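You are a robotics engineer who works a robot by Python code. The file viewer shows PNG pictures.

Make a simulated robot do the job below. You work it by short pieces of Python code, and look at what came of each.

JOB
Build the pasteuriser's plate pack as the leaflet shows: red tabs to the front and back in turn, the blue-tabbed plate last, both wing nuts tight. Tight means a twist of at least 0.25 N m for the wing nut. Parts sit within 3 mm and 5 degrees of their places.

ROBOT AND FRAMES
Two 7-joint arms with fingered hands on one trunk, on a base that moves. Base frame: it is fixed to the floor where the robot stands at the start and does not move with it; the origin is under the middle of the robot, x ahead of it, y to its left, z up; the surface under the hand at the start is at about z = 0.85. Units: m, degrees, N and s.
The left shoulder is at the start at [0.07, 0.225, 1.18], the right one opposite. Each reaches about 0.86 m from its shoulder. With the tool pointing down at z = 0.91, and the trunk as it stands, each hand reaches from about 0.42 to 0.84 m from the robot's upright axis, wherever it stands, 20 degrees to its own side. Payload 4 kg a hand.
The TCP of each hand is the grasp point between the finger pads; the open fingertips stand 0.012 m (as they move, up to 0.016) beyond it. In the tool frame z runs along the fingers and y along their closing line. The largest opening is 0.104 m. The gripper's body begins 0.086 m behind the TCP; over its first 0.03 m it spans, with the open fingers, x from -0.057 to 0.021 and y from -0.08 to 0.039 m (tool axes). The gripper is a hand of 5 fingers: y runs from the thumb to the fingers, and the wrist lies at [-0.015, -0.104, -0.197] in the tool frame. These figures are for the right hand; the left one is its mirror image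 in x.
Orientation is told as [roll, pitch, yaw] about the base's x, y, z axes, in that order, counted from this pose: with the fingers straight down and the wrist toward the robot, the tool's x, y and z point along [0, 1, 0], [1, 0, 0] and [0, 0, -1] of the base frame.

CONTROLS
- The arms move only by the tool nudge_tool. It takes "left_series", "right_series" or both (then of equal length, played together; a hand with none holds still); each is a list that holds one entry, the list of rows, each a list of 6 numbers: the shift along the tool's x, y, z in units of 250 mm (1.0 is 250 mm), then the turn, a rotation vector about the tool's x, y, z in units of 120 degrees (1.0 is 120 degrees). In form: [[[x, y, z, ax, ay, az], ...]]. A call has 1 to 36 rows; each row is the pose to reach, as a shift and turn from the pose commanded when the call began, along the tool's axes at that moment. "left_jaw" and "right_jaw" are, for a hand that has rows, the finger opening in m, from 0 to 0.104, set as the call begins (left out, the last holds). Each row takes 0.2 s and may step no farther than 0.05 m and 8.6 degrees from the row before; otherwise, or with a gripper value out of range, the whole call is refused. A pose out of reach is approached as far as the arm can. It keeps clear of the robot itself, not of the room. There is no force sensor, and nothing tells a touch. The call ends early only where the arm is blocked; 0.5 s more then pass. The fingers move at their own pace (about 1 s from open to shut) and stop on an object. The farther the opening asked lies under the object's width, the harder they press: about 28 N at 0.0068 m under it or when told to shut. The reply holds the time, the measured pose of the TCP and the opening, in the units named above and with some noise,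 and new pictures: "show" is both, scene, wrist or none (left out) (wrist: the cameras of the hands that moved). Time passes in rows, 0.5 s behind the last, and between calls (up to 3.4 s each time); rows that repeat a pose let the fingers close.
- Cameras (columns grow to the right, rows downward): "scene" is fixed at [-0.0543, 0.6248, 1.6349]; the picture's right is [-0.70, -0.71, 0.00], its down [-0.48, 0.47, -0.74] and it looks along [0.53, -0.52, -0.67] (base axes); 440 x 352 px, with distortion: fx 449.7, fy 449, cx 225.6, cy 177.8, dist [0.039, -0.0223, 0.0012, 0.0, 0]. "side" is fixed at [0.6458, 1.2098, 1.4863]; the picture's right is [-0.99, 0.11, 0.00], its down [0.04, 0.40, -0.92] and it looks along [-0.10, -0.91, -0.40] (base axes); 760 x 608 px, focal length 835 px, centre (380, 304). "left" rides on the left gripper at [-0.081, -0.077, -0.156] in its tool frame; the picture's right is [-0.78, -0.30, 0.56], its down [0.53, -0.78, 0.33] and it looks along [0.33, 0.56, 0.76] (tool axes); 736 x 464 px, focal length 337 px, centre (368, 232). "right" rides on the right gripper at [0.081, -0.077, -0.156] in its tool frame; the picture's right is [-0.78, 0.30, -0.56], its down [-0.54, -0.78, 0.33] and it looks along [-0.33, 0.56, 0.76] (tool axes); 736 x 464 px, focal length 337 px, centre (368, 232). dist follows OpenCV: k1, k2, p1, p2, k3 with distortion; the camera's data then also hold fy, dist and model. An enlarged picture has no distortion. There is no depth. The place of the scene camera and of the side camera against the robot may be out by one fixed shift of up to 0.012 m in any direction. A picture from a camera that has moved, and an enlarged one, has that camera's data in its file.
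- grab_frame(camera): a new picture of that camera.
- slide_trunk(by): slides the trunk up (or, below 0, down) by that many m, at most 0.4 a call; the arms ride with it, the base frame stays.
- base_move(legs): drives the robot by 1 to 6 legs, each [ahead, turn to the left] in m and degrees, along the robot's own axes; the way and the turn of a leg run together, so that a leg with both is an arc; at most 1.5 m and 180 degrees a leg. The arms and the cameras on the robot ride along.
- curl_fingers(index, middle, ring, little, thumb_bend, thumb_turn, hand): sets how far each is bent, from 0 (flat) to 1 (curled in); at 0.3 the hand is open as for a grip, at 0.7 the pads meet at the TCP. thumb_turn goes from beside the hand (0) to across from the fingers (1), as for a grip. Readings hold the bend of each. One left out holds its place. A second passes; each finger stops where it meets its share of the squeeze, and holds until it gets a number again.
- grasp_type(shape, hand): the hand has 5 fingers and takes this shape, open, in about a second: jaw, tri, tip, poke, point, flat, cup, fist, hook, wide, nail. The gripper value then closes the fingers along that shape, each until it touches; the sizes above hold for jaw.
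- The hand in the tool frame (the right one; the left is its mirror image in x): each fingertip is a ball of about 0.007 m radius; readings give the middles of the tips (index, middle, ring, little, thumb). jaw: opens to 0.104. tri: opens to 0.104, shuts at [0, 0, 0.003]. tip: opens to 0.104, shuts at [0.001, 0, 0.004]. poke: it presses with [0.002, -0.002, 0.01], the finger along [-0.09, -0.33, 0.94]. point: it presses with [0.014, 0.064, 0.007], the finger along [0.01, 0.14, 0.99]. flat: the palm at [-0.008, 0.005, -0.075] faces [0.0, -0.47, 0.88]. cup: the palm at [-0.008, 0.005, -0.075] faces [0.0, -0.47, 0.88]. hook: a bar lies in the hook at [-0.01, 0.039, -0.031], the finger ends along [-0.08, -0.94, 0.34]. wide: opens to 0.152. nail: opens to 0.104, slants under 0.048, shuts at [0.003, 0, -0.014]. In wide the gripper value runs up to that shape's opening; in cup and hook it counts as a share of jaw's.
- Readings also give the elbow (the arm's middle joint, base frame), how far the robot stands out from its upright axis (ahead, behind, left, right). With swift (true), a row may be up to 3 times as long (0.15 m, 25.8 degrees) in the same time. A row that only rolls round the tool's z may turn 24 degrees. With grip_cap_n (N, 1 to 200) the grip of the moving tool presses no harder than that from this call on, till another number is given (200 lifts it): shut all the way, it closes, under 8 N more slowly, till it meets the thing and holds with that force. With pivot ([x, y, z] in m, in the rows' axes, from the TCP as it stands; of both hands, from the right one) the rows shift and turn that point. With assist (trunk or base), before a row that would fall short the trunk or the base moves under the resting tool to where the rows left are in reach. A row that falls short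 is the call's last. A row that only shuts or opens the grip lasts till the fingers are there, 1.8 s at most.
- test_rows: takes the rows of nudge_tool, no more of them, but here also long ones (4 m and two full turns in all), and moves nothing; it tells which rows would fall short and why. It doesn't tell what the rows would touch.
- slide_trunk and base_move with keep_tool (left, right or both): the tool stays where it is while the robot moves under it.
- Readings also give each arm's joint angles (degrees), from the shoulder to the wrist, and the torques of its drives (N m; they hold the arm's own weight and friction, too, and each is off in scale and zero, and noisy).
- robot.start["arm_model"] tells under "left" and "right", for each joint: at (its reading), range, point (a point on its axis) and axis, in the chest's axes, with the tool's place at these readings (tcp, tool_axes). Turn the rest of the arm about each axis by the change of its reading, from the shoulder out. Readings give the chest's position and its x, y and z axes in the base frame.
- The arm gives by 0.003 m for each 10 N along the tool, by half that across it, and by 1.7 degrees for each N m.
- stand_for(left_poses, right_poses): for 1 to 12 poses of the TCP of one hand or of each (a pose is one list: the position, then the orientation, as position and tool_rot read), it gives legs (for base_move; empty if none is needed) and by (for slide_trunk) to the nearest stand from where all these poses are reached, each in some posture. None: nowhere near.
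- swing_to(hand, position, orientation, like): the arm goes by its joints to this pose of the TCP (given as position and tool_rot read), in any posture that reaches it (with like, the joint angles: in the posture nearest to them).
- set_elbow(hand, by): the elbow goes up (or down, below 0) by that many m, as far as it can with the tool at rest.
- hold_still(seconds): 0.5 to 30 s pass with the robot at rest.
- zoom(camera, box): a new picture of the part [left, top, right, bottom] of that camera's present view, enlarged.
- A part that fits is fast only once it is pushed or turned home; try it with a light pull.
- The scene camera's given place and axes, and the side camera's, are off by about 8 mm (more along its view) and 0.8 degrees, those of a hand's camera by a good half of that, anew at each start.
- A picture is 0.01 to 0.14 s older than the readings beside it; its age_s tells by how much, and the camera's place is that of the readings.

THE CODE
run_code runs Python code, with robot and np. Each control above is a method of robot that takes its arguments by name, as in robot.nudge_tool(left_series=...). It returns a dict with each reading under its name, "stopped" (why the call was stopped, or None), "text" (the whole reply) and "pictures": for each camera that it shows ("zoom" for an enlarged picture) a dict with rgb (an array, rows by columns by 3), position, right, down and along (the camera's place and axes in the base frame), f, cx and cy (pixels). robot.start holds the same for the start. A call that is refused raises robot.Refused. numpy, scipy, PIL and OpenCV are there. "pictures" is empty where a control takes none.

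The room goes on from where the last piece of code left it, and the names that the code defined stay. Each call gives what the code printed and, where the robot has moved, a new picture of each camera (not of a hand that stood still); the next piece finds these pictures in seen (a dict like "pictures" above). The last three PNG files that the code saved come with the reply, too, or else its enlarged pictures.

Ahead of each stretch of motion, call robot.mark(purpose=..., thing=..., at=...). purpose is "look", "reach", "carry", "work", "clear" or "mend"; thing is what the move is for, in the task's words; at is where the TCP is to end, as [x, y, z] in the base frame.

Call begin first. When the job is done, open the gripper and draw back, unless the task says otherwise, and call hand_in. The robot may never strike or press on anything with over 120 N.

Request:
begin()

```text
The code runs in /workdir/runs/start0.
time: 0.0
left_position: [0.5162, 0.3024, 1.1896]
left_tool_rot: [0.0, 0.0, -0.1]
left_finger_gap: 0.1038
left_shape: jaw
left_bend: [0.3, 0.3, 0.3, 0.3, 0.3, 0.97]
left_fingertips: [[-0.0057, 0.0585, 0.0028], [0.0104, 0.0587, 0.004], [0.0275, 0.06, -0.0002], [0.0423, 0.0575, -0.0185], [0.0003, -0.0592, 0.0014]]
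left_joint angles: [78.2, 51.5, -32.3, 107.8, 66.4, -112.0, 36.8]
left_joint torques: [13.15, 0.45, 4.4, -0.33, -0.69, 0.64, 0.0]
left_elbow: [0.2849, 0.4778, 1.1495]
right_position: [0.5656, -0.1434, 1.1556]
right_tool_rot: [0.0, 0.0, 0.0]
right_finger_gap: 0.1033
right_shape: jaw
right_bend: [0.3, 0.3, 0.3, 0.3, 0.3, 0.97]
right_fingertips: [[0.0052, 0.0577, 0.0026], [-0.0113, 0.0591, 0.0038], [-0.0277, 0.0591, -0.0005], [-0.0429, 0.0573, -0.0186], [0.0005, -0.0595, 0.0019]]
right_joint angles: [88.4, 33.9, -55.7, 102.4, -119.3, 105.1, -125.2]
right_joint torques: [17.65, 0.04, 5.79, 0.08, -0.74, -0.51, 0.03]
right_elbow: [0.3507, -0.3949, 1.1814]
trunk travel left (down, up): [-0.675, 0.265]
robot x, y, heading: [0.0005, 0.0008, 0.2]
stands out: [0.641, 0.27, 0.558, 0.473]
chest position: [0.0003, 0.0002, 1.1806]
chest axes: [[1.0, 0.0, -0.0002], [0.0, 1.0, -0.0001], [0.0002, 0.0001, 1.0]]
at 0 s; pictures: scene, right, left, side
```

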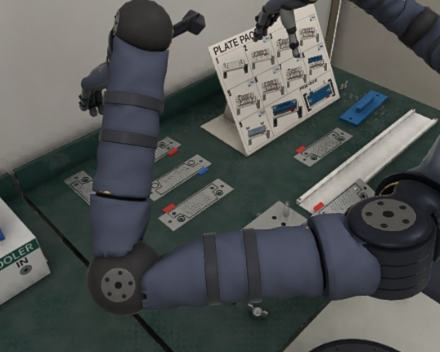

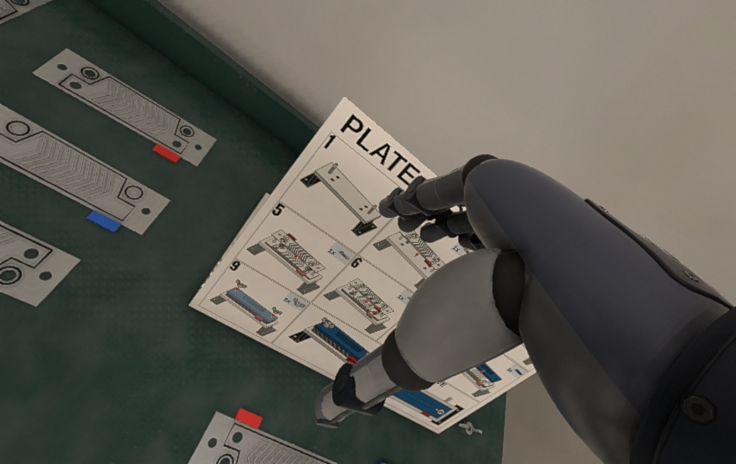

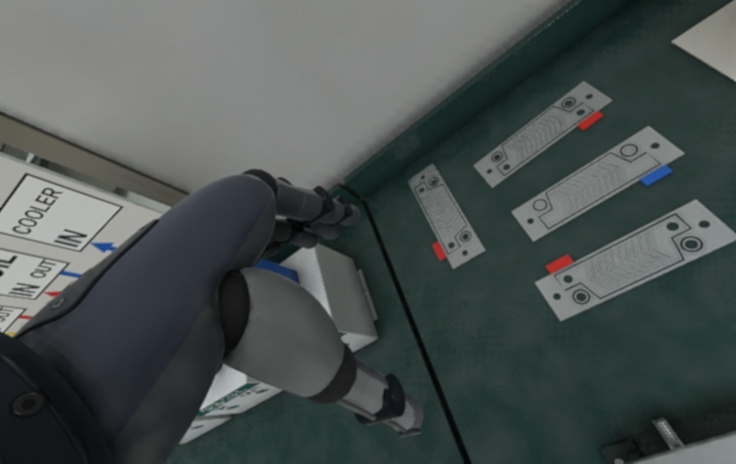

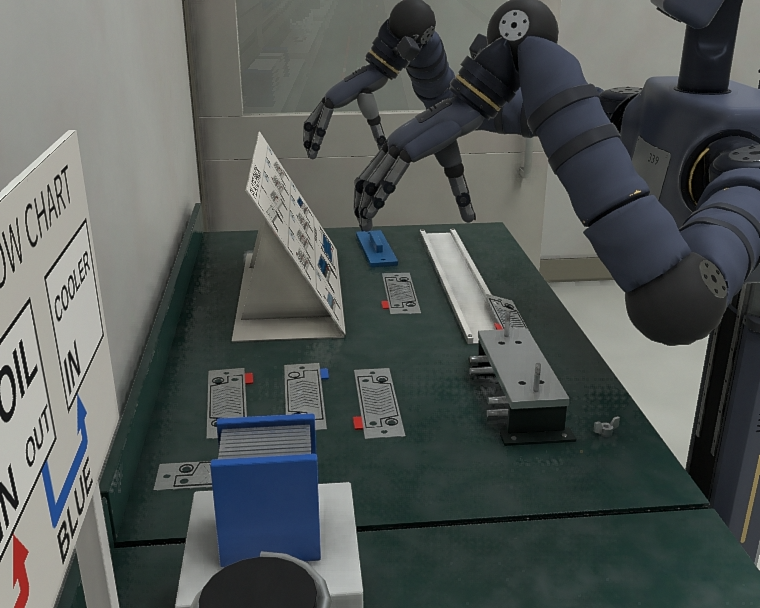

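```python
from PIL import Image
import cv2
def Z(cam,box,name):
    r=robot.zoom(camera=cam,box=box)
    p=r['pictures']['zoom']
    Image.fromarray(p['rgb']).save(name)
    return p
print(robot.start.keys())
print(robot.start['arm_model'])
p=Z('scene',[200,10,345,160],'a.png'); print(p['rgb'].shape,{k:v for k,v in p.items() if k!='rgb'})
p=Z('right',[180,90,540,440],'b.png')
p=Z('side',[400,270,640,470],'c.png')
```

```text
dict_keys(['stopped', 'text', 'time', 'left_position', 'left_tool_rot', 'left_finger_gap', 'left_shape', 'left_bend', 'left_fingertips', 'left_joint angles', 'left_joint torques', 'left_elbow', 'right_position', 'right_tool_rot', 'right_finger_gap', 'right_shape', 'right_bend', 'right_fingertips', 'right_joint angles', 'right_joint torques', 'right_elbow', 'trunk travel left (down, up)', 'robot x, y, heading', 'stands out', 'chest position', 'chest axes', 'pictures', 'arm_model'])
{'left': {'at': [78.22, 51.55, -32.26, 107.84, 66.43, -111.99, 36.84], 'range': [[-66.0, 170.0], [-23.0, 147.0], [-147.0, 147.0], [2.0, 144.0], [-164.0, 164.0], [-115.0, 115.0], [-172.0, 172.0]], 'point': [[0.0698, 0.1549, 0.0001], [0.0698, 0.2249, 0.0001], [0.13, 0.3025, -0.0125], [0.2823, 0.4767, -0.0269], [0.3339, 0.4344, 0.0492], [0.4113, 0.3172, 0.2064], [0.4444, 0.3172, 0.1625]], 'axis': [[0.0, -1.0, -0.0001], [0.2039, -0.0001, 0.979], [-0.6088, -0.7831, 0.1267], [0.5395, -0.5258, -0.6576], [-0.3672, 0.5559, -0.7457], [-0.4787, -0.8003, -0.3609], [-0.602, 0.0, 0.7985]], 'slides': [False, False, False, False, False, False, False], 'tcp': [0.5158, 0.3022, 0.0092], 'tool_axes': [[0.0, 1.0, 0.0], [1.0, 0.0, 0.0002], [0.0002, 0.0, -1.0]]}, 'right': {'at': [88.37, 33.91, -55.66, 102.35, -119.33, 105.09, -125.22], 'range': [[-66.0, 170.0], [-23.0, 147.0], [-147.0, 147.0], [2.0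, 144.0], [-164.0, 164.0], [-115.0, 115.0], [-172.0, 172.0]], 'point': [[0.0698, -0.1551, 0.0001], [0.0698, -0.2251, 0.0001], [0.1519, -0.2803, -0.0023], [0.353, -0.3955, 0.0033], [0.3999, -0.3252, 0.0591], [0.4605, -0.159, 0.1736], [0.4936, -0.159, 0.1297]], 'axis': [[0.0, -1.0, -0.0001], [-0.0282, 0.0001, -0.9996], [0.8295, -0.5579, -0.0235], [-0.2913, -0.4682, 0.8342], [0.2879, 0.7887, 0.5432], [-0.6526, 0.5767, -0.4914], [0.6017, 0.0003, -0.7987]], 'slides': [False, False, False, False, False, False, False], 'tcp': [0.565, -0.1439, -0.0236], 'tool_axes': [[-0.0003, 1.0, 0.0002], [1.0, 0.0003, -0.0001], [-0.0001, 0.0002, -1.0]]}}
(351, 440, 3) {'position': array([-0.0543,  0.6248,  1.6349]), 'right': array([-0.7011, -0.713 ,  0.    ]), 'down': array([-0.4805,  0.4725, -0.7388]), 'along': array([ 0.5268, -0.518 , -0.6739]), 'f': 1054.4, 'cx': 110.3, 'cy': 392.5, 'age_s': 0.025}
at 0 s; pictures: a.png, b.png, c.png
```

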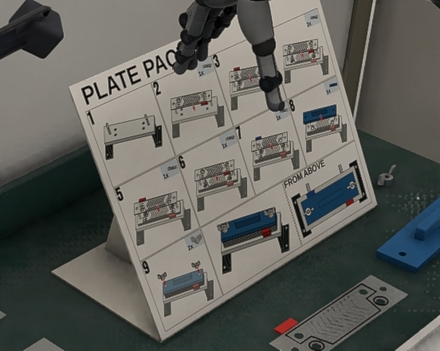

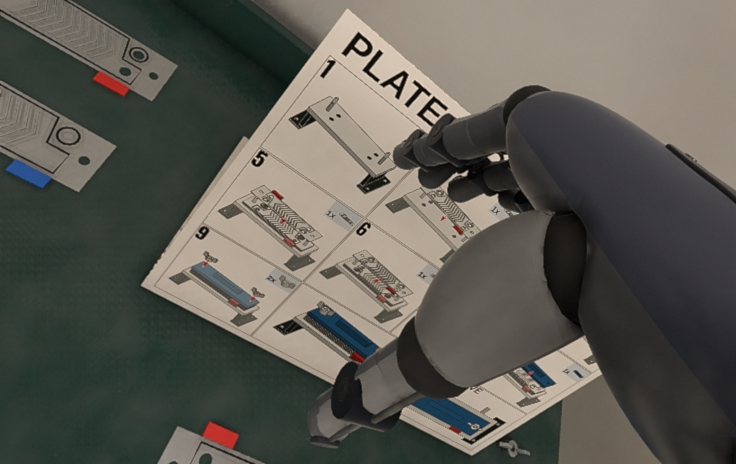

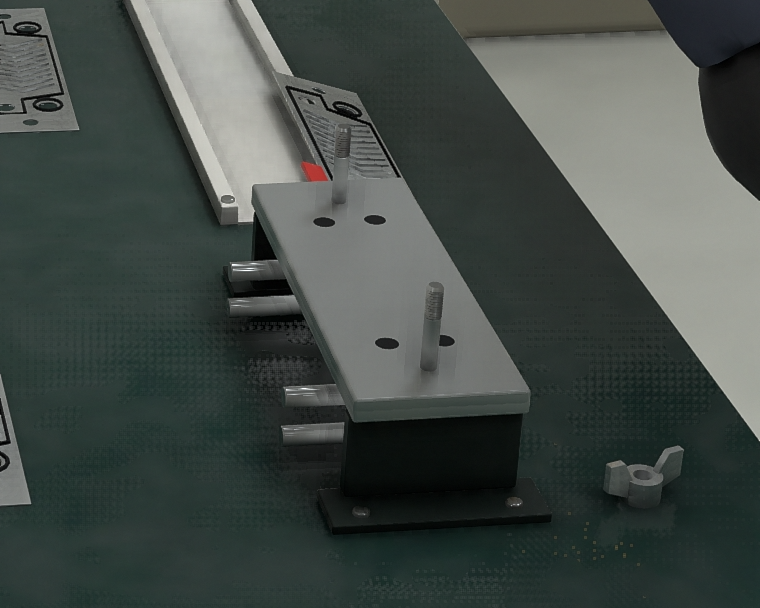

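```python
def ZS(cam,box):
    return robot.zoom(camera=cam,box=box)['pictures']['zoom']
def up(a,k=2): return cv2.resize(a,None,fx=k,fy=k,interpolation=cv2.INTER_CUBIC)
for n,b in zip('abc',[[215,35,289,94],[265,15,339,74],[225,80,299,139]]):
    Image.fromarray(up(ZS('scene',b)['rgb'],2.5)).save(n+'.png')
```

```text
at 0 s; pictures: a.png, b.png, c.png
```

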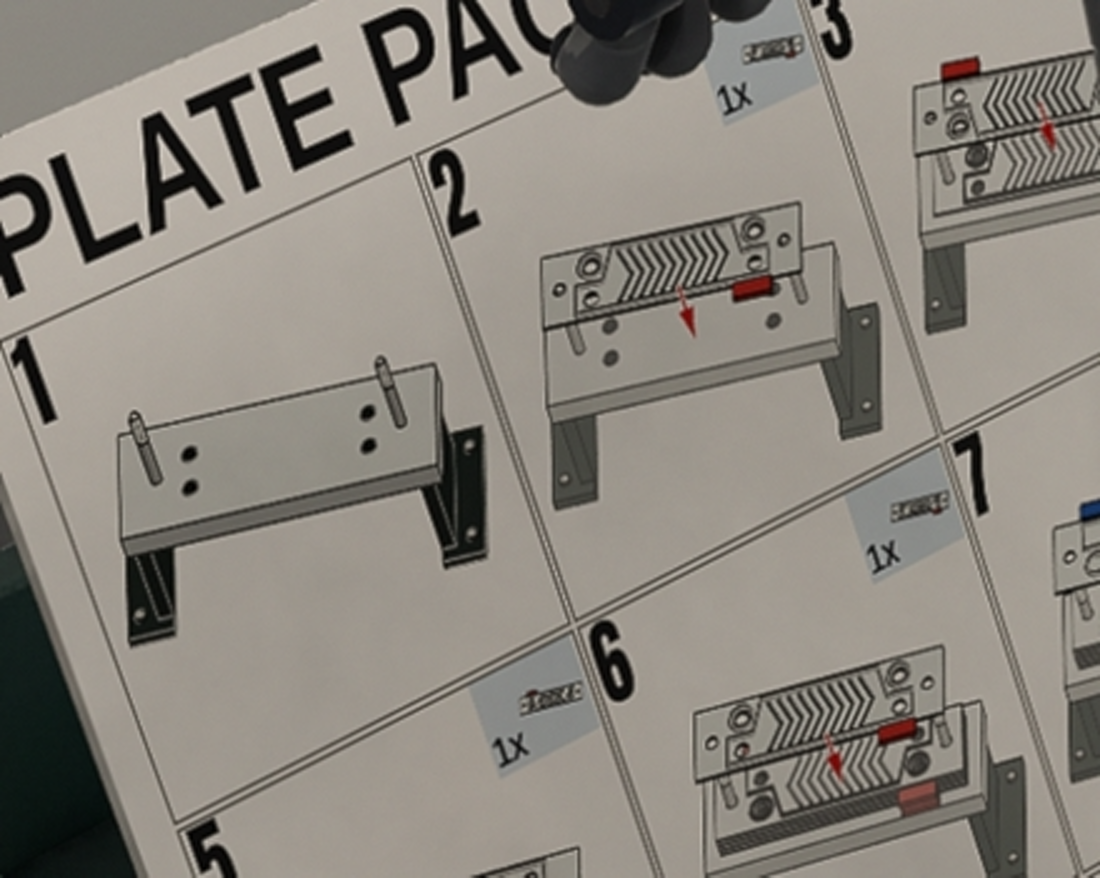

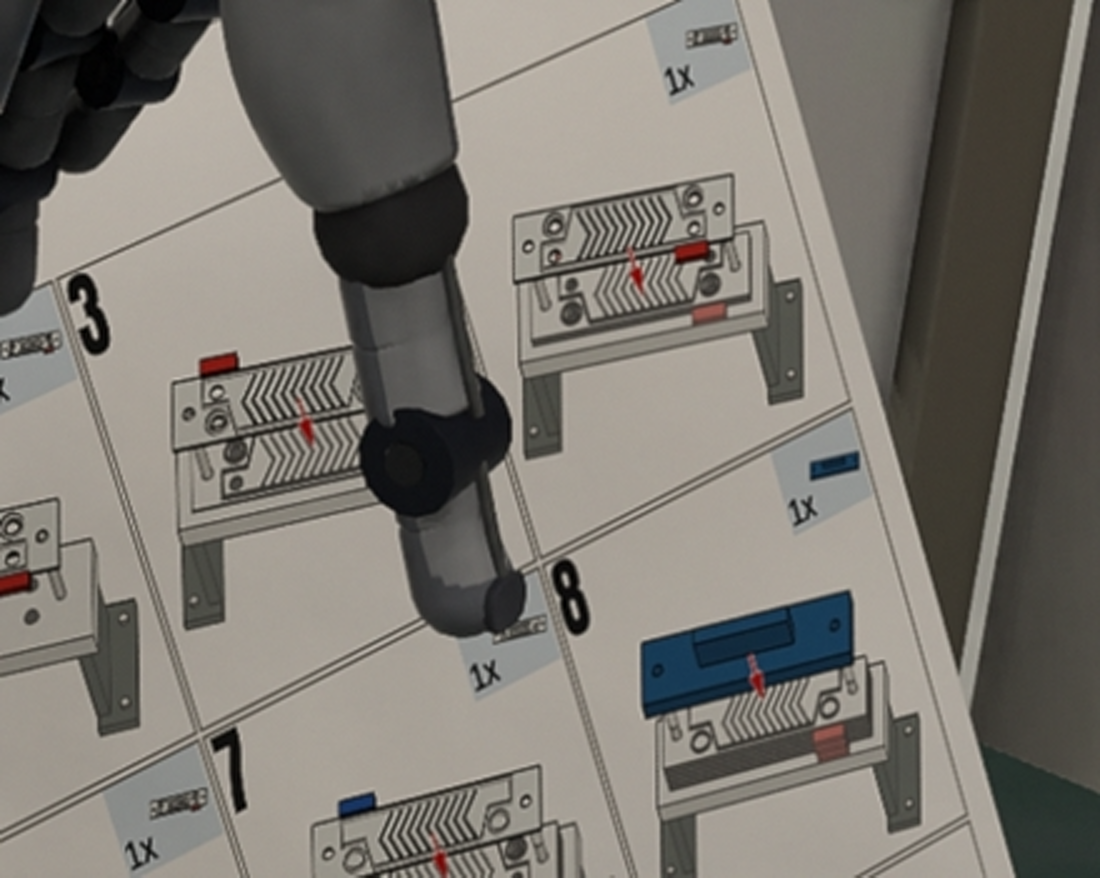

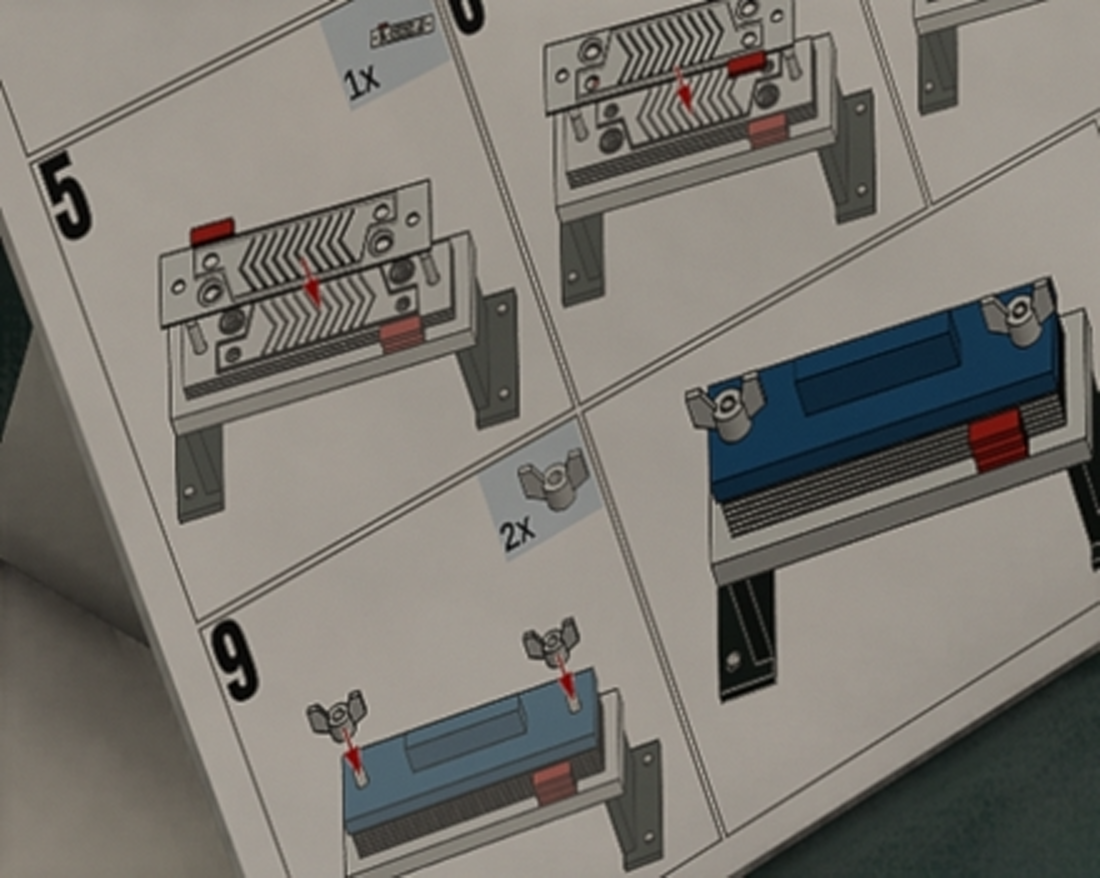

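```python
for n,b in zip('abc',[[268,70,342,129],[240,100,314,159],[130,120,260,240]]):
    Image.fromarray(up(ZS('scene',b)['rgb'],2.5)).save(n+'.png')
```

```text
at 0 s; pictures: a.png, b.png, c.png
```

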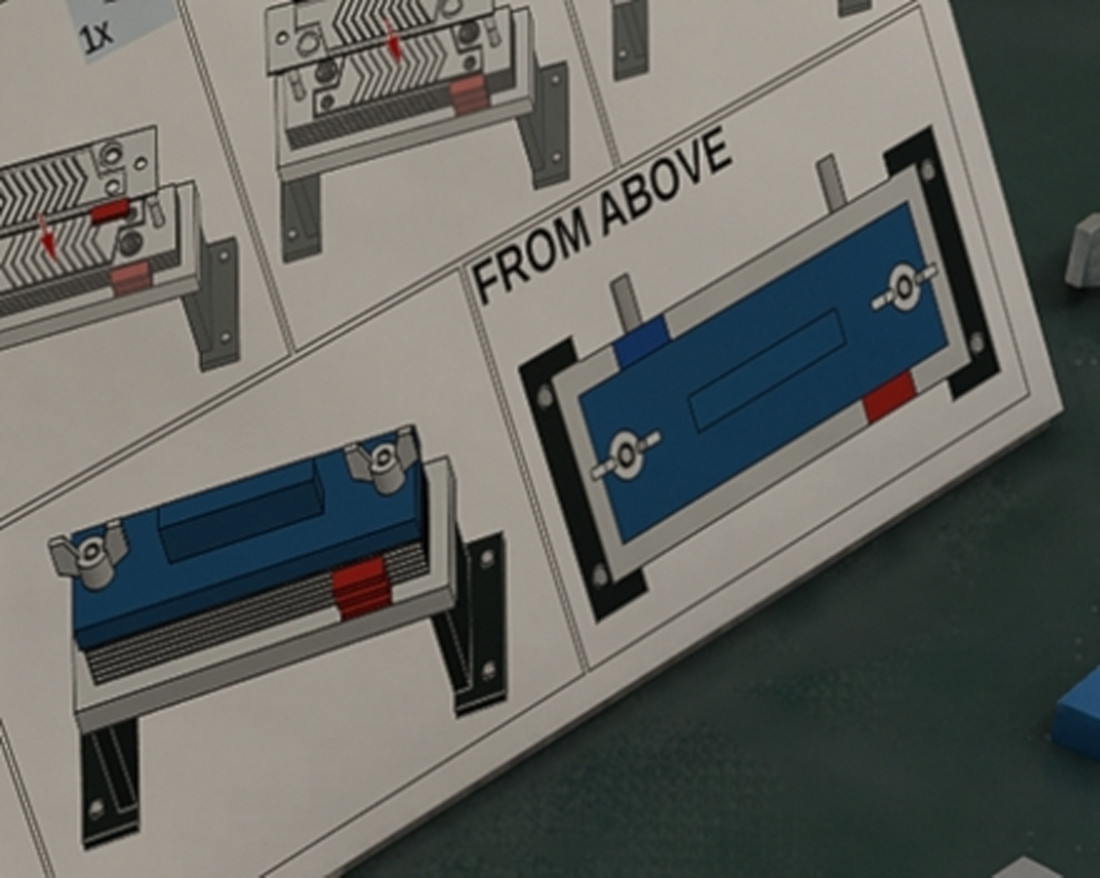

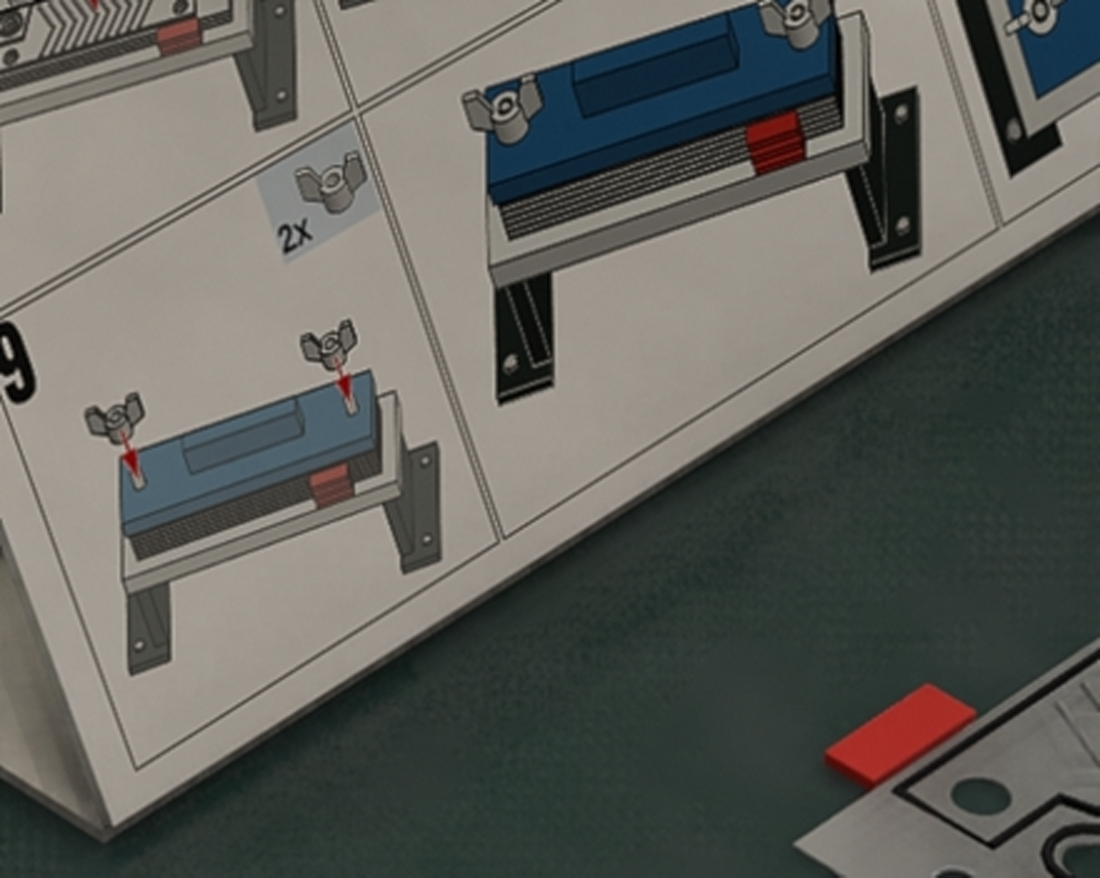

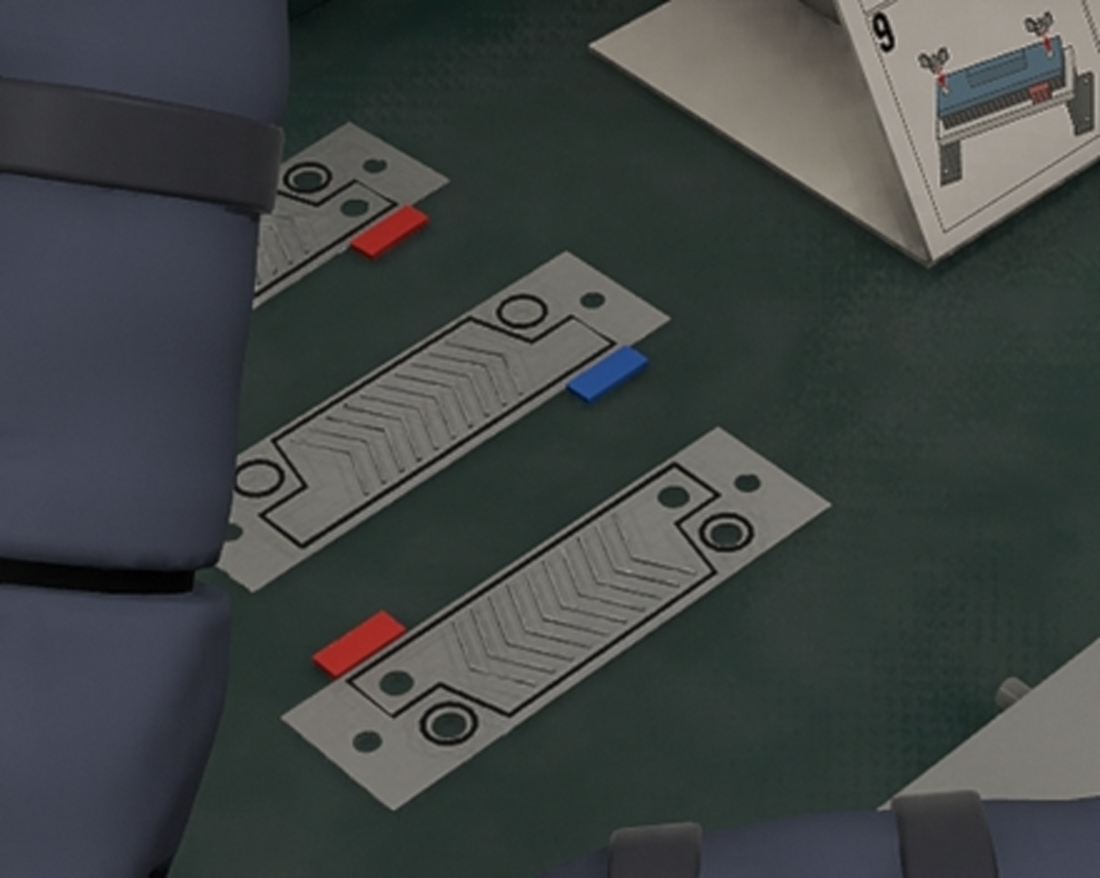

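```python
S0=robot.start['pictures']
for k,p in S0.items(): print(k,{a:b for a,b in p.items() if a!='rgb'})
def proj(p,P):
    P=np.atleast_2d(np.array(P,float)); d=P-p['position']
    z=d@p['along']; x=d@p['right']/z; y=d@p['down']/z
    if p.get('dist') is not None:
        k1,k2,p1,p2,k3=p['dist']; r2=x*x+y*y; c=1+k1*r2+k2*r2**2+k3*r2**3
        x,y=x*c+2*p1*x*y+p2*(r2+2*x*x), y*c+p1*(r2+2*y*y)+2*p2*x*y
    u=np.stack([p['cx']+p['f']*x,p['cy']+p.get('fy',p['f'])*y],1)
    u[z<=0]=-1e4
    return u
def ray(p,u,v):
    x=(u-p['cx'])/p['f']; y=(v-p['cy'])/p.get('fy',p['f'])
    if p.get('dist') is not None:
        K=np.eye(3); x,y=cv2.undistortPoints(np.array([[[x,y]]],float),K,np.array(p['dist'],float))[0,0]
    d=p['along']+x*p['right']+y*p['down']; return d/np.linalg.norm(d)
def onz(p,u,v,z):
    d=ray(p,u,v); return p['position']+d*(z-p['position'][2])/d[2]
def tri(obs):
    A=np.zeros((3,3));b=np.zeros(3)
    for p,u,v in obs:
        d=ray(p,u,v); M=np.eye(3)-np.outer(d,d); A+=M; b+=M@p['position']
    X=np.linalg.solve(A,b)
    return X,[np.round(proj(p,X)[0]-[u,v],1) for p,u,v in obs]
def topview(p,z,x0,x1,y0,y1,res=0.001,grid=0.05):
    # picture up = +x, left = +y
    xs=np.arange(x1,x0,-res); ys=np.arange(y1,y0,-res)
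    X,Y=np.meshgrid(xs,ys,indexing='ij')
    uv=proj(p,np.stack([X.ravel(),Y.ravel(),np.full(X.size,z)],1)).astype(np.float32)
    im=cv2.remap(p['rgb'],uv[:,0].reshape(X.shape)-0.5,uv[:,1].reshape(X.shape)-0.5,cv2.INTER_CUBIC)
    im=np.ascontiguousarray(im)
    if grid:
        for gx in np.arange(np.ceil(x0/grid)*grid,x1,grid):
            r=int(round((x1-gx)/res)); cv2.line(im,(0,r),(12,r),(255,255,0),1); cv2.putText(im,'%.3g'%round(gx,3),(14,r+4),0,0.4,(255,255,0),1)
            for gy in np.arange(np.ceil(y0/grid)*grid,y1,grid):
                c=int(round((y1-gy)/res)); cv2.drawMarker(im,(c,r),(255,255,0),0,5,1)
        for gy in np.arange(np.ceil(y0/grid)*grid,y1,grid):
            c=int(round((y1-gy)/res)); cv2.putText(im,'%.3g'%round(gy,3),(c-14,12),0,0.4,(255,255,0),1)
    return im
def sv(a,n): Image.fromarray(a).save(n)
sv(topview(S0['scene'],0.85,0.15,0.95,-0.7,0.6),'a.png')
sv(topview(S0['side'],0.85,0.15,0.95,-0.7,0.6),'b.png')
sv(up(ZS('side',[330,200,560,360])['rgb'],1.5),'c.png')
```

```text
scene {'position': array([-0.0543,  0.6248,  1.6349]), 'right': array([-0.7011, -0.713 ,  0.    ]), 'down': array([-0.4805,  0.4725, -0.7388]), 'along': array([ 0.5268, -0.518 , -0.6739]), 'f': 449.7, 'cx': 225.6, 'cy': 177.8, 'fy': 449.0, 'dist': array([ 0.039 , -0.0223,  0.0012,  0.    ,  0.    ]), 'model': 'radial', 'age_s': 0.025}
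right {'position': array([ 0.4879, -0.0612,  1.31  ]), 'right': array([ 0.2965, -0.7758,  0.557 ]), 'down': array([-0.7772, -0.535 , -0.3315]), 'along': array([ 0.5551, -0.3345, -0.7616]), 'f': 336.6, 'cx': 368.0, 'cy': 232.0, 'age_s': 0.044}
left {'position': array([0.4382, 0.2213, 1.345 ]), 'right': array([-0.2968, -0.7757, -0.5569]), 'down': array([-0.7765,  0.5356, -0.3321]), 'along': array([ 0.5559,  0.3339, -0.7613]), 'f': 336.6, 'cx': 368.0, 'cy': 232.0, 'age_s': 0.027}
side {'position': array([0.6458, 1.2098, 1.4863]), 'right': array([-0.9942,  0.1074,  0.    ]), 'down': array([ 0.0428,  0.3962, -0.9172]), 'along': array([-0.0985, -0.9118, -0.3985]), 'f': 835.2, 'cx': 380.0, 'cy': 304.0, 'age_s': 0.053}
at 0 s; pictures: a.png, b.png, c.png
```

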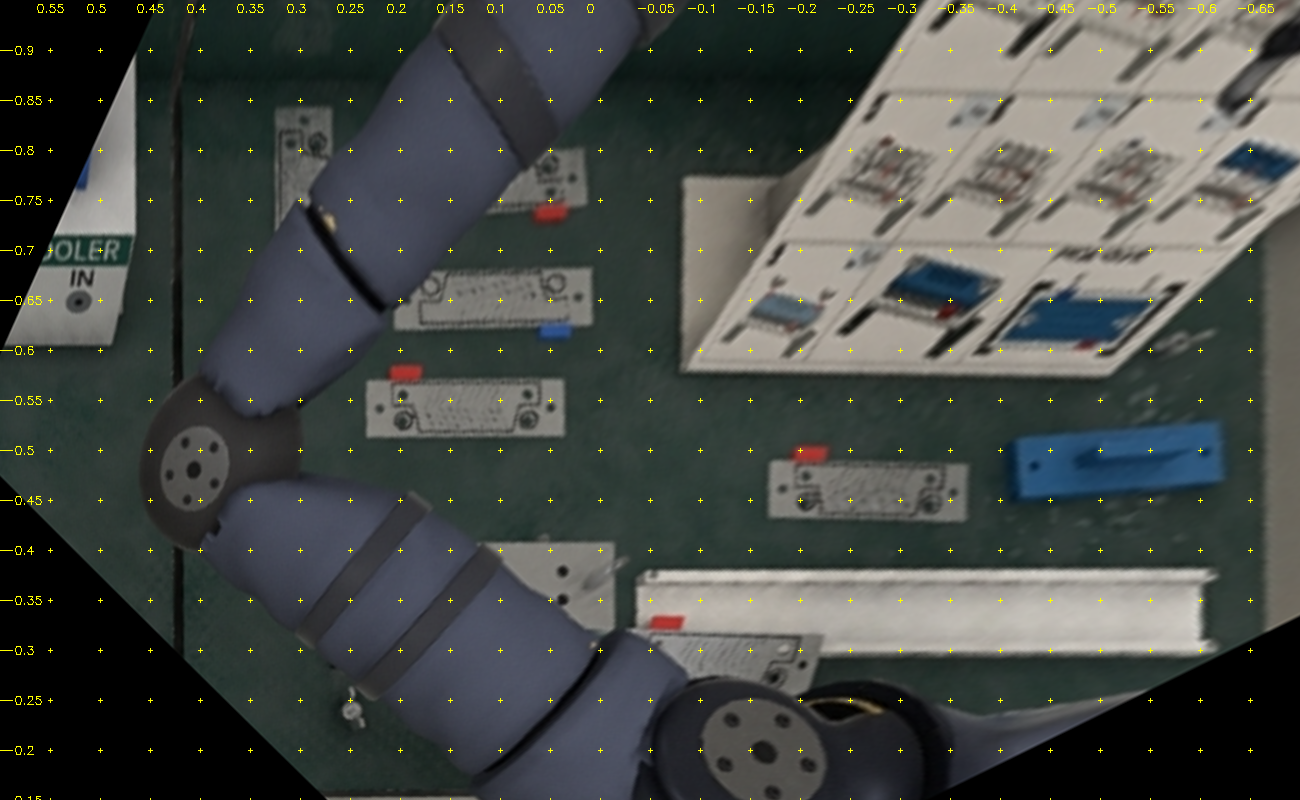

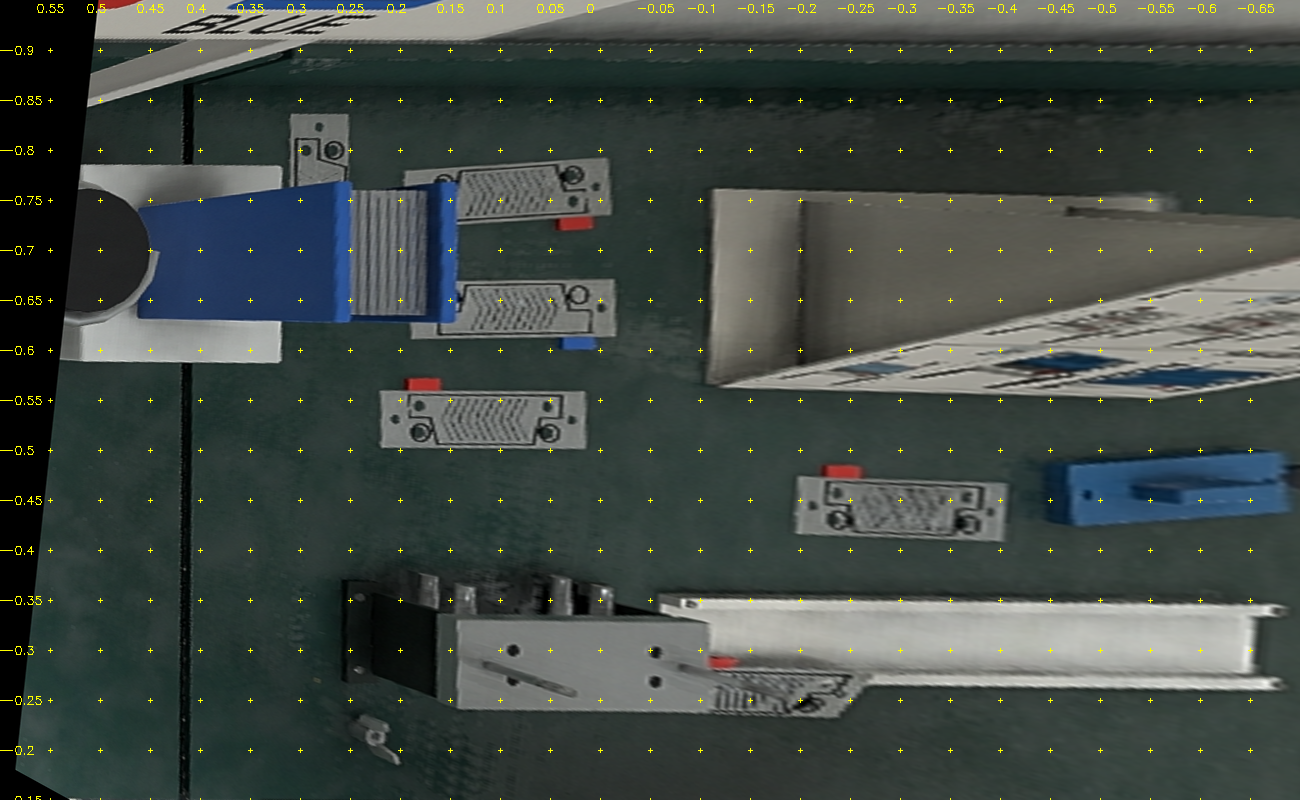

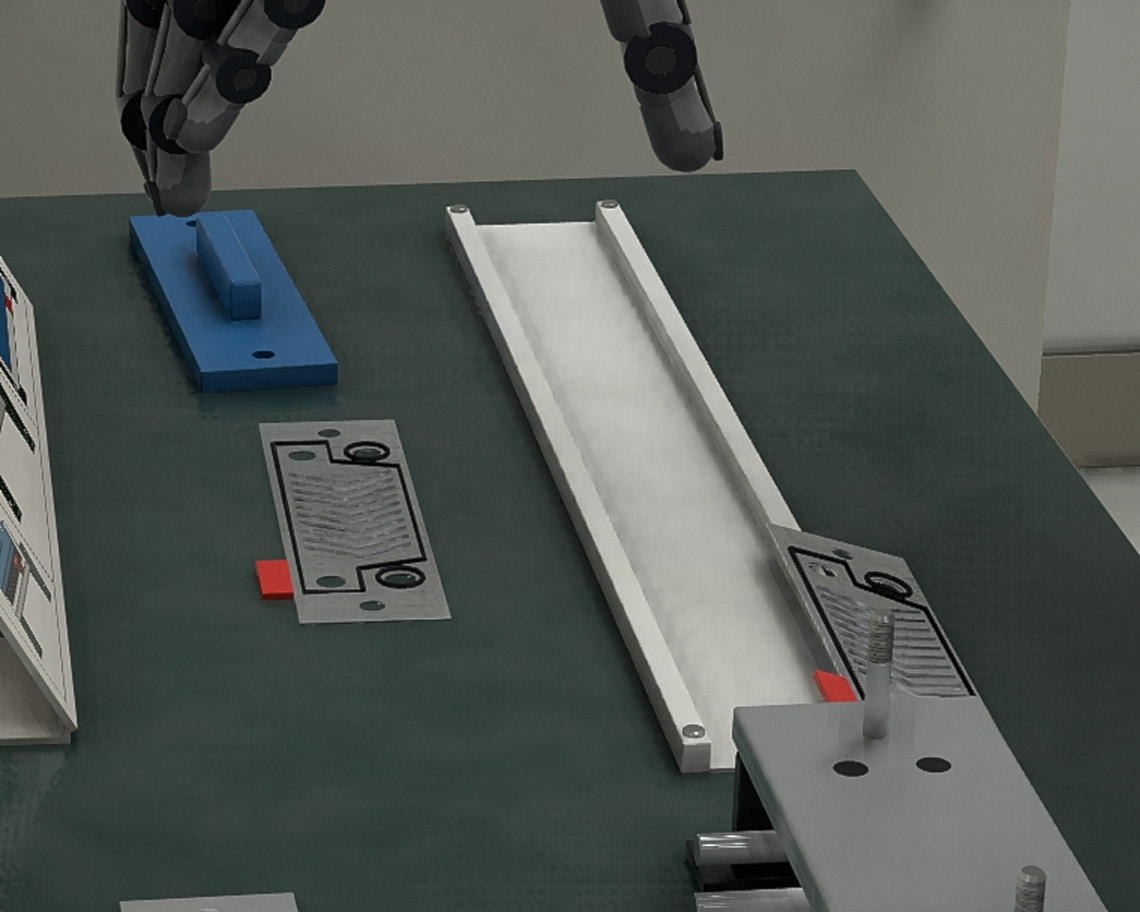

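```python
import time
SIZE={'scene':(440,352),'side':(760,608),'left':(736,464),'right':(736,464)}
def hires(cam,k=3,box=None):
    W,H=SIZE[cam]
    if box is None: box=[0,0,W,H]
    tw,th=W/k,H/k
    nx=int(np.ceil((box[2]-box[0])/tw*1.03-1e-6)) if box[2]-box[0]>tw else 1
    ny=int(np.ceil((box[3]-box[1])/th*1.03-1e-6)) if box[3]-box[1]>th else 1
    xs=np.linspace(box[0],max(box[0],box[2]-tw),nx); ys=np.linspace(box[1],max(box[1],box[3]-th),ny)
    tiles=[]
    for y in ys:
        for x in xs:
            x=min(x,W-tw);y_=min(y,H-th)
            tiles.append(ZS(cam,[float(x),float(y_),float(x+tw),float(y_+th)]))
    f=tiles[0]['f']
    x0=min(-t['cx']*f/t['f'] for t in tiles); y0=min(-t['cy']*f/t['f'] for t in tiles)
    x1=max((t['rgb'].shape[1]-t['cx'])*f/t['f'] for t in tiles); y1=max((t['rgb'].shape[0]-t['cy'])*f/t['f'] for t in tiles)
    w,h=int(x1-x0),int(y1-y0); out=np.zeros((h,w,3),np.uint8)
    for t in tiles:
        s=f/t['f']; M=np.array([[s,0,(0.5-t['cx'])*s-x0-0.5],[0,s,(0.5-t['cy'])*s-y0-0.5]])
        im=cv2.warpAffine(t['rgb'],M,(w,h),flags=cv2.INTER_CUBIC,borderMode=cv2.BORDER_REPLICATE)
        m=cv2.warpAffine(np.ones(t['rgb'].shape[:2],np.uint8),M,(w,h),flags=cv2.INTER_NEAREST)>0
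        out[m]=im[m]
    p={a:np.mean([t[a] for t in tiles],0) for a in ['position','right','down','along']}
    p.update(rgb=out,f=f,cx=-x0,cy=-y0,cam=cam)
    return p
t=time.time()
H0={}
H0['left']=hires('left',3,[380,40,736,464]); print(time.time()-t)
H0['right']=hires('right',3,[0,0,520,464]); print(time.time()-t)
H0['scene']=hires('scene',4,[40,70,440,340]); print(time.time()-t)
H0['side']=hires('side',3,[140,210,640,510]); print(time.time()-t)
for k in H0: print(k,H0[k]['rgb'].shape,H0[k]['f'],H0[k]['position'])
sv(H0['left']['rgb'],'a.png');sv(H0['right']['rgb'],'b.png');sv(H0['scene']['rgb'],'c.png')
```

```text
5.532180070877075
16.637235641479492
27.85943078994751
34.704439878463745
left (1271, 1067, 3) 1009.5 [0.4382 0.2213 1.345 ]
right (1391, 1559, 3) 1009.5 [ 0.4879 -0.0612  1.31  ]
scene (1074, 1590, 3) 1793.4 [-0.0543  0.6248  1.6349]
side (900, 1500, 3) 2505.3 [0.6458 1.2098 1.4863]
at 0 s; pictures: a.png, b.png, c.png
```

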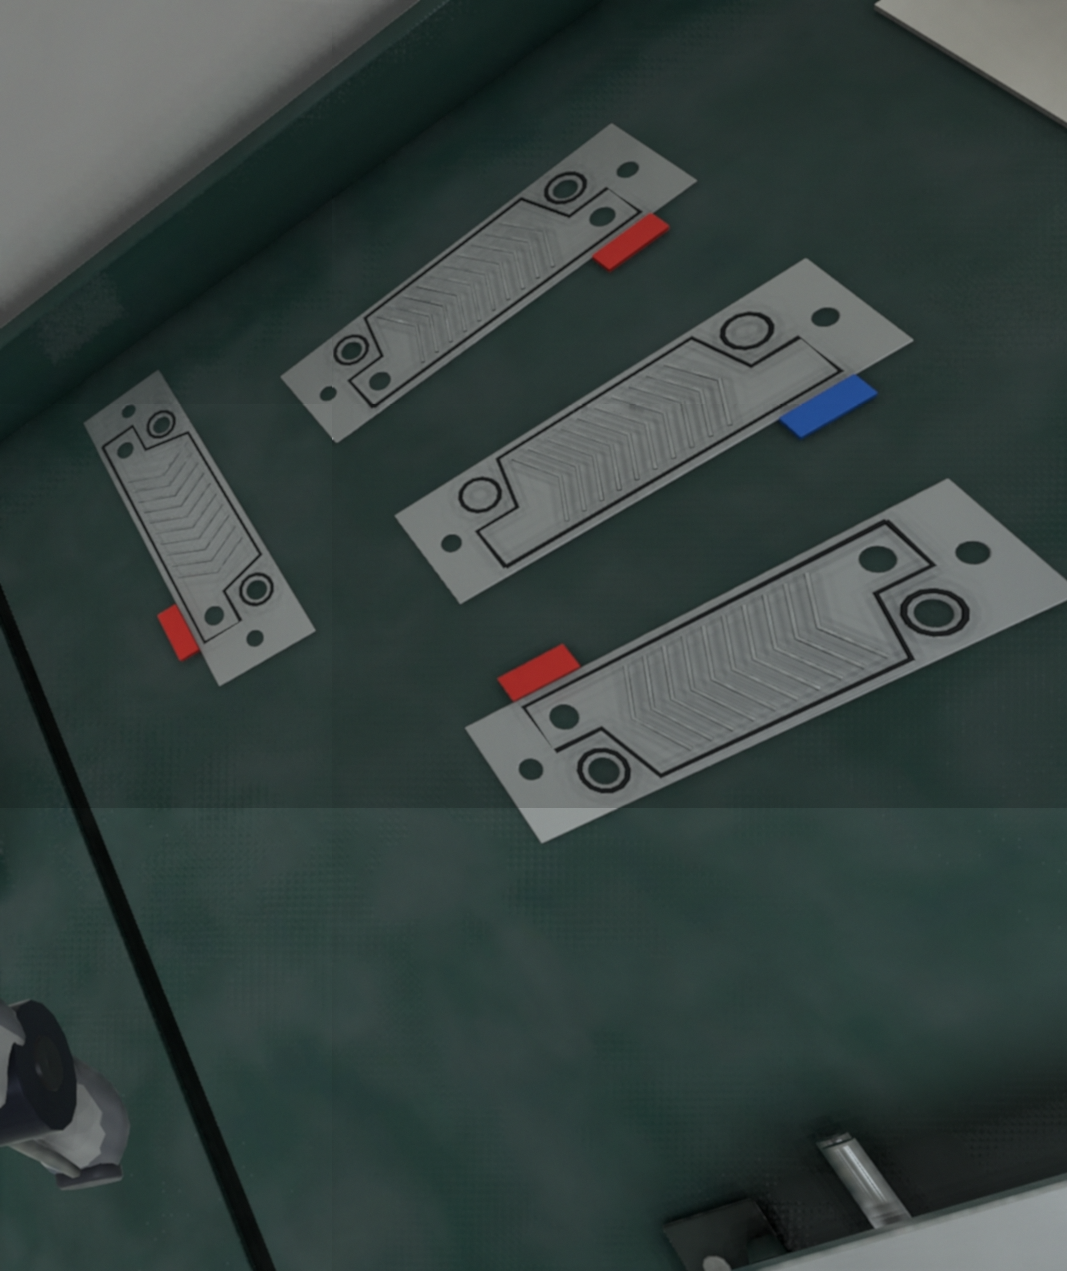

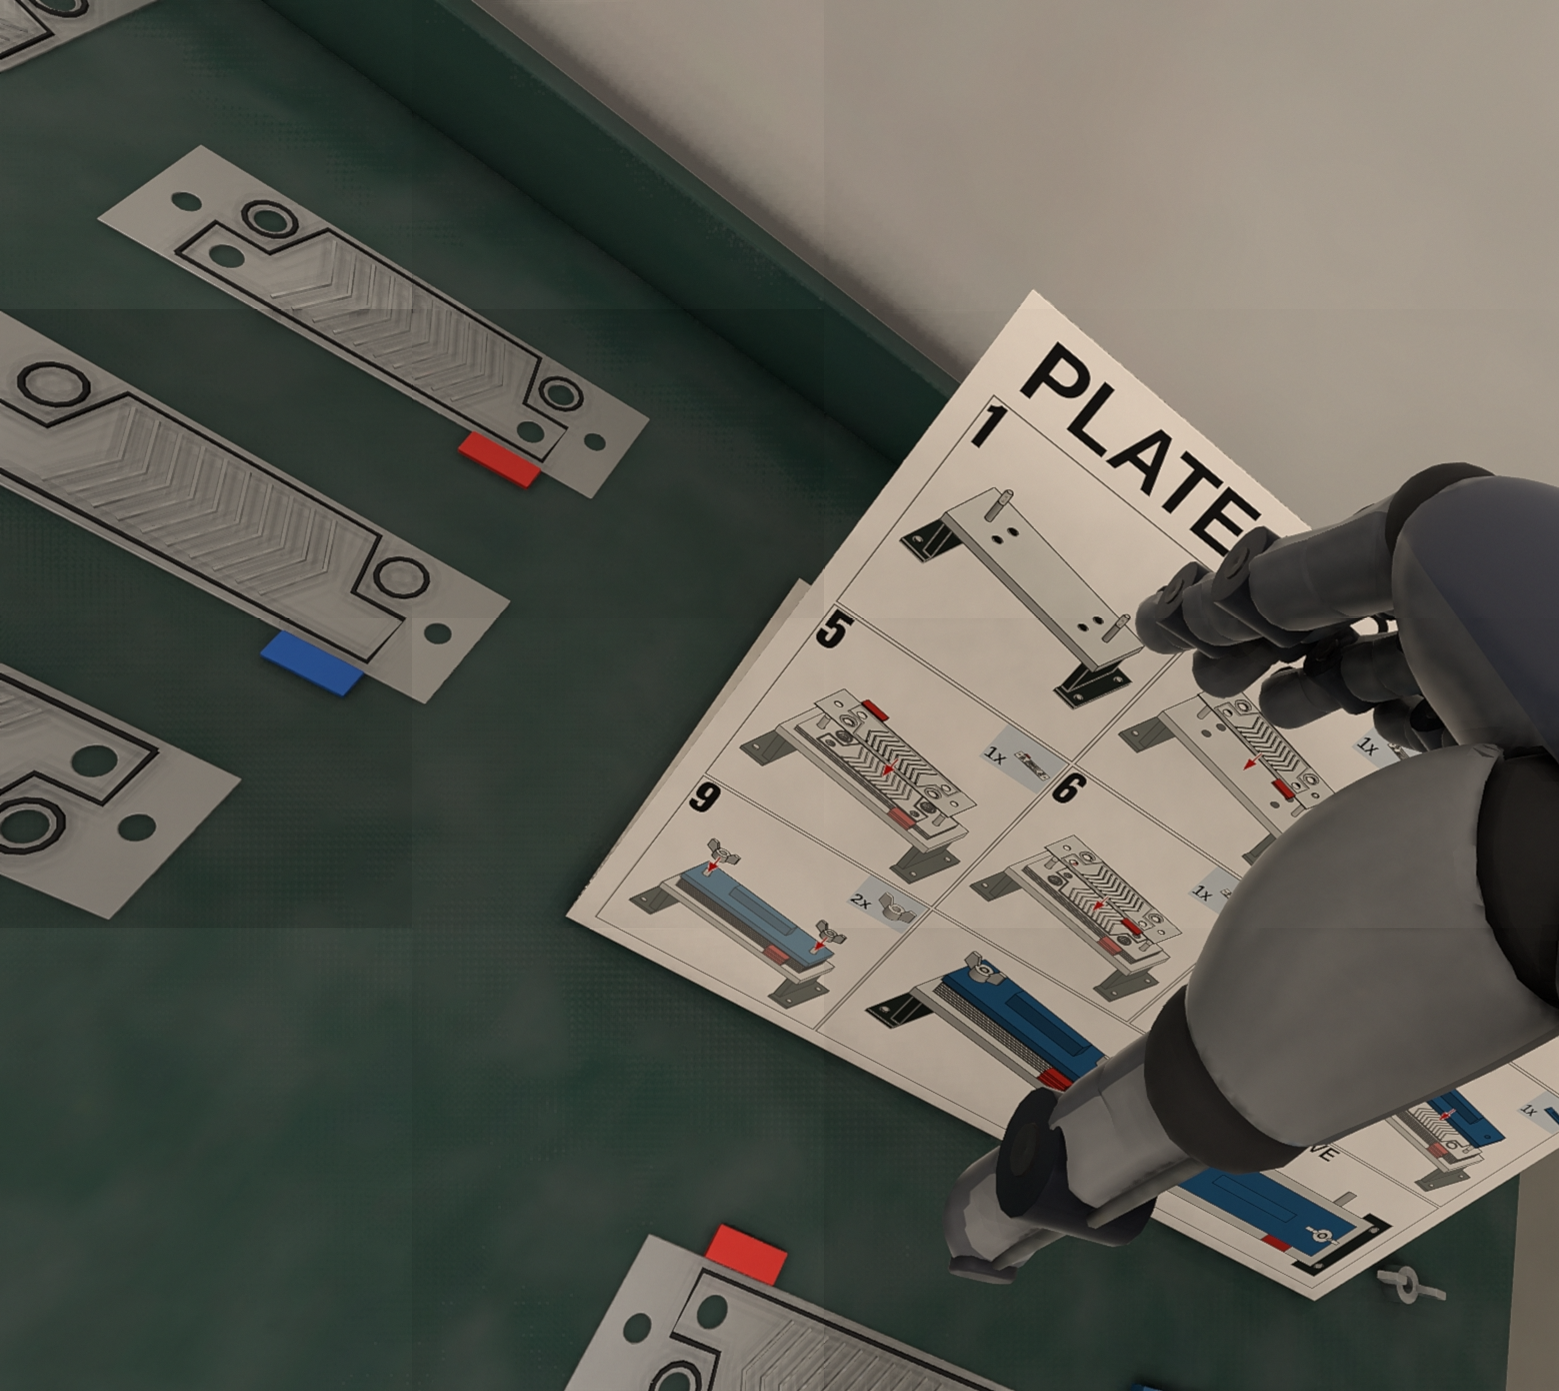

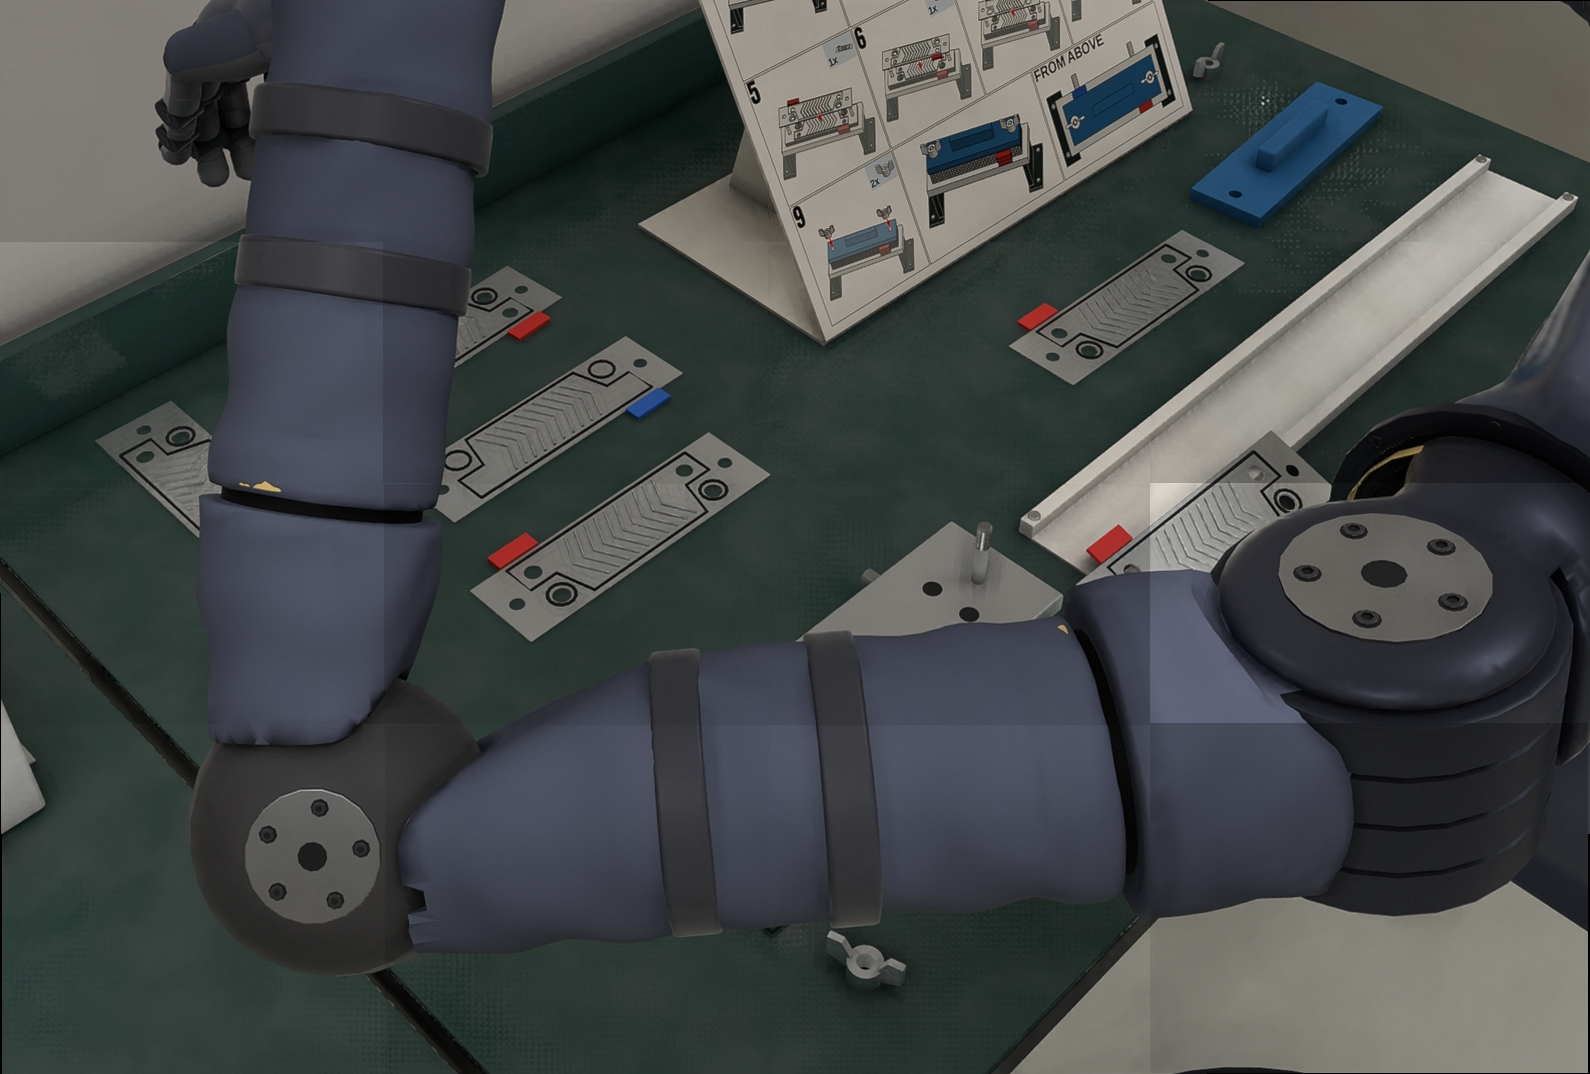

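```python
sv(H0['side']['rgb'],'a.png')
p=ZS('side',[330,355,420,445]); sv(p['rgb'],'b.png')
p=ZS('side',[570,395,650,455]); sv(p['rgb'],'c.png')
```

```text
at 0 s; pictures: a.png, b.png, c.png
```

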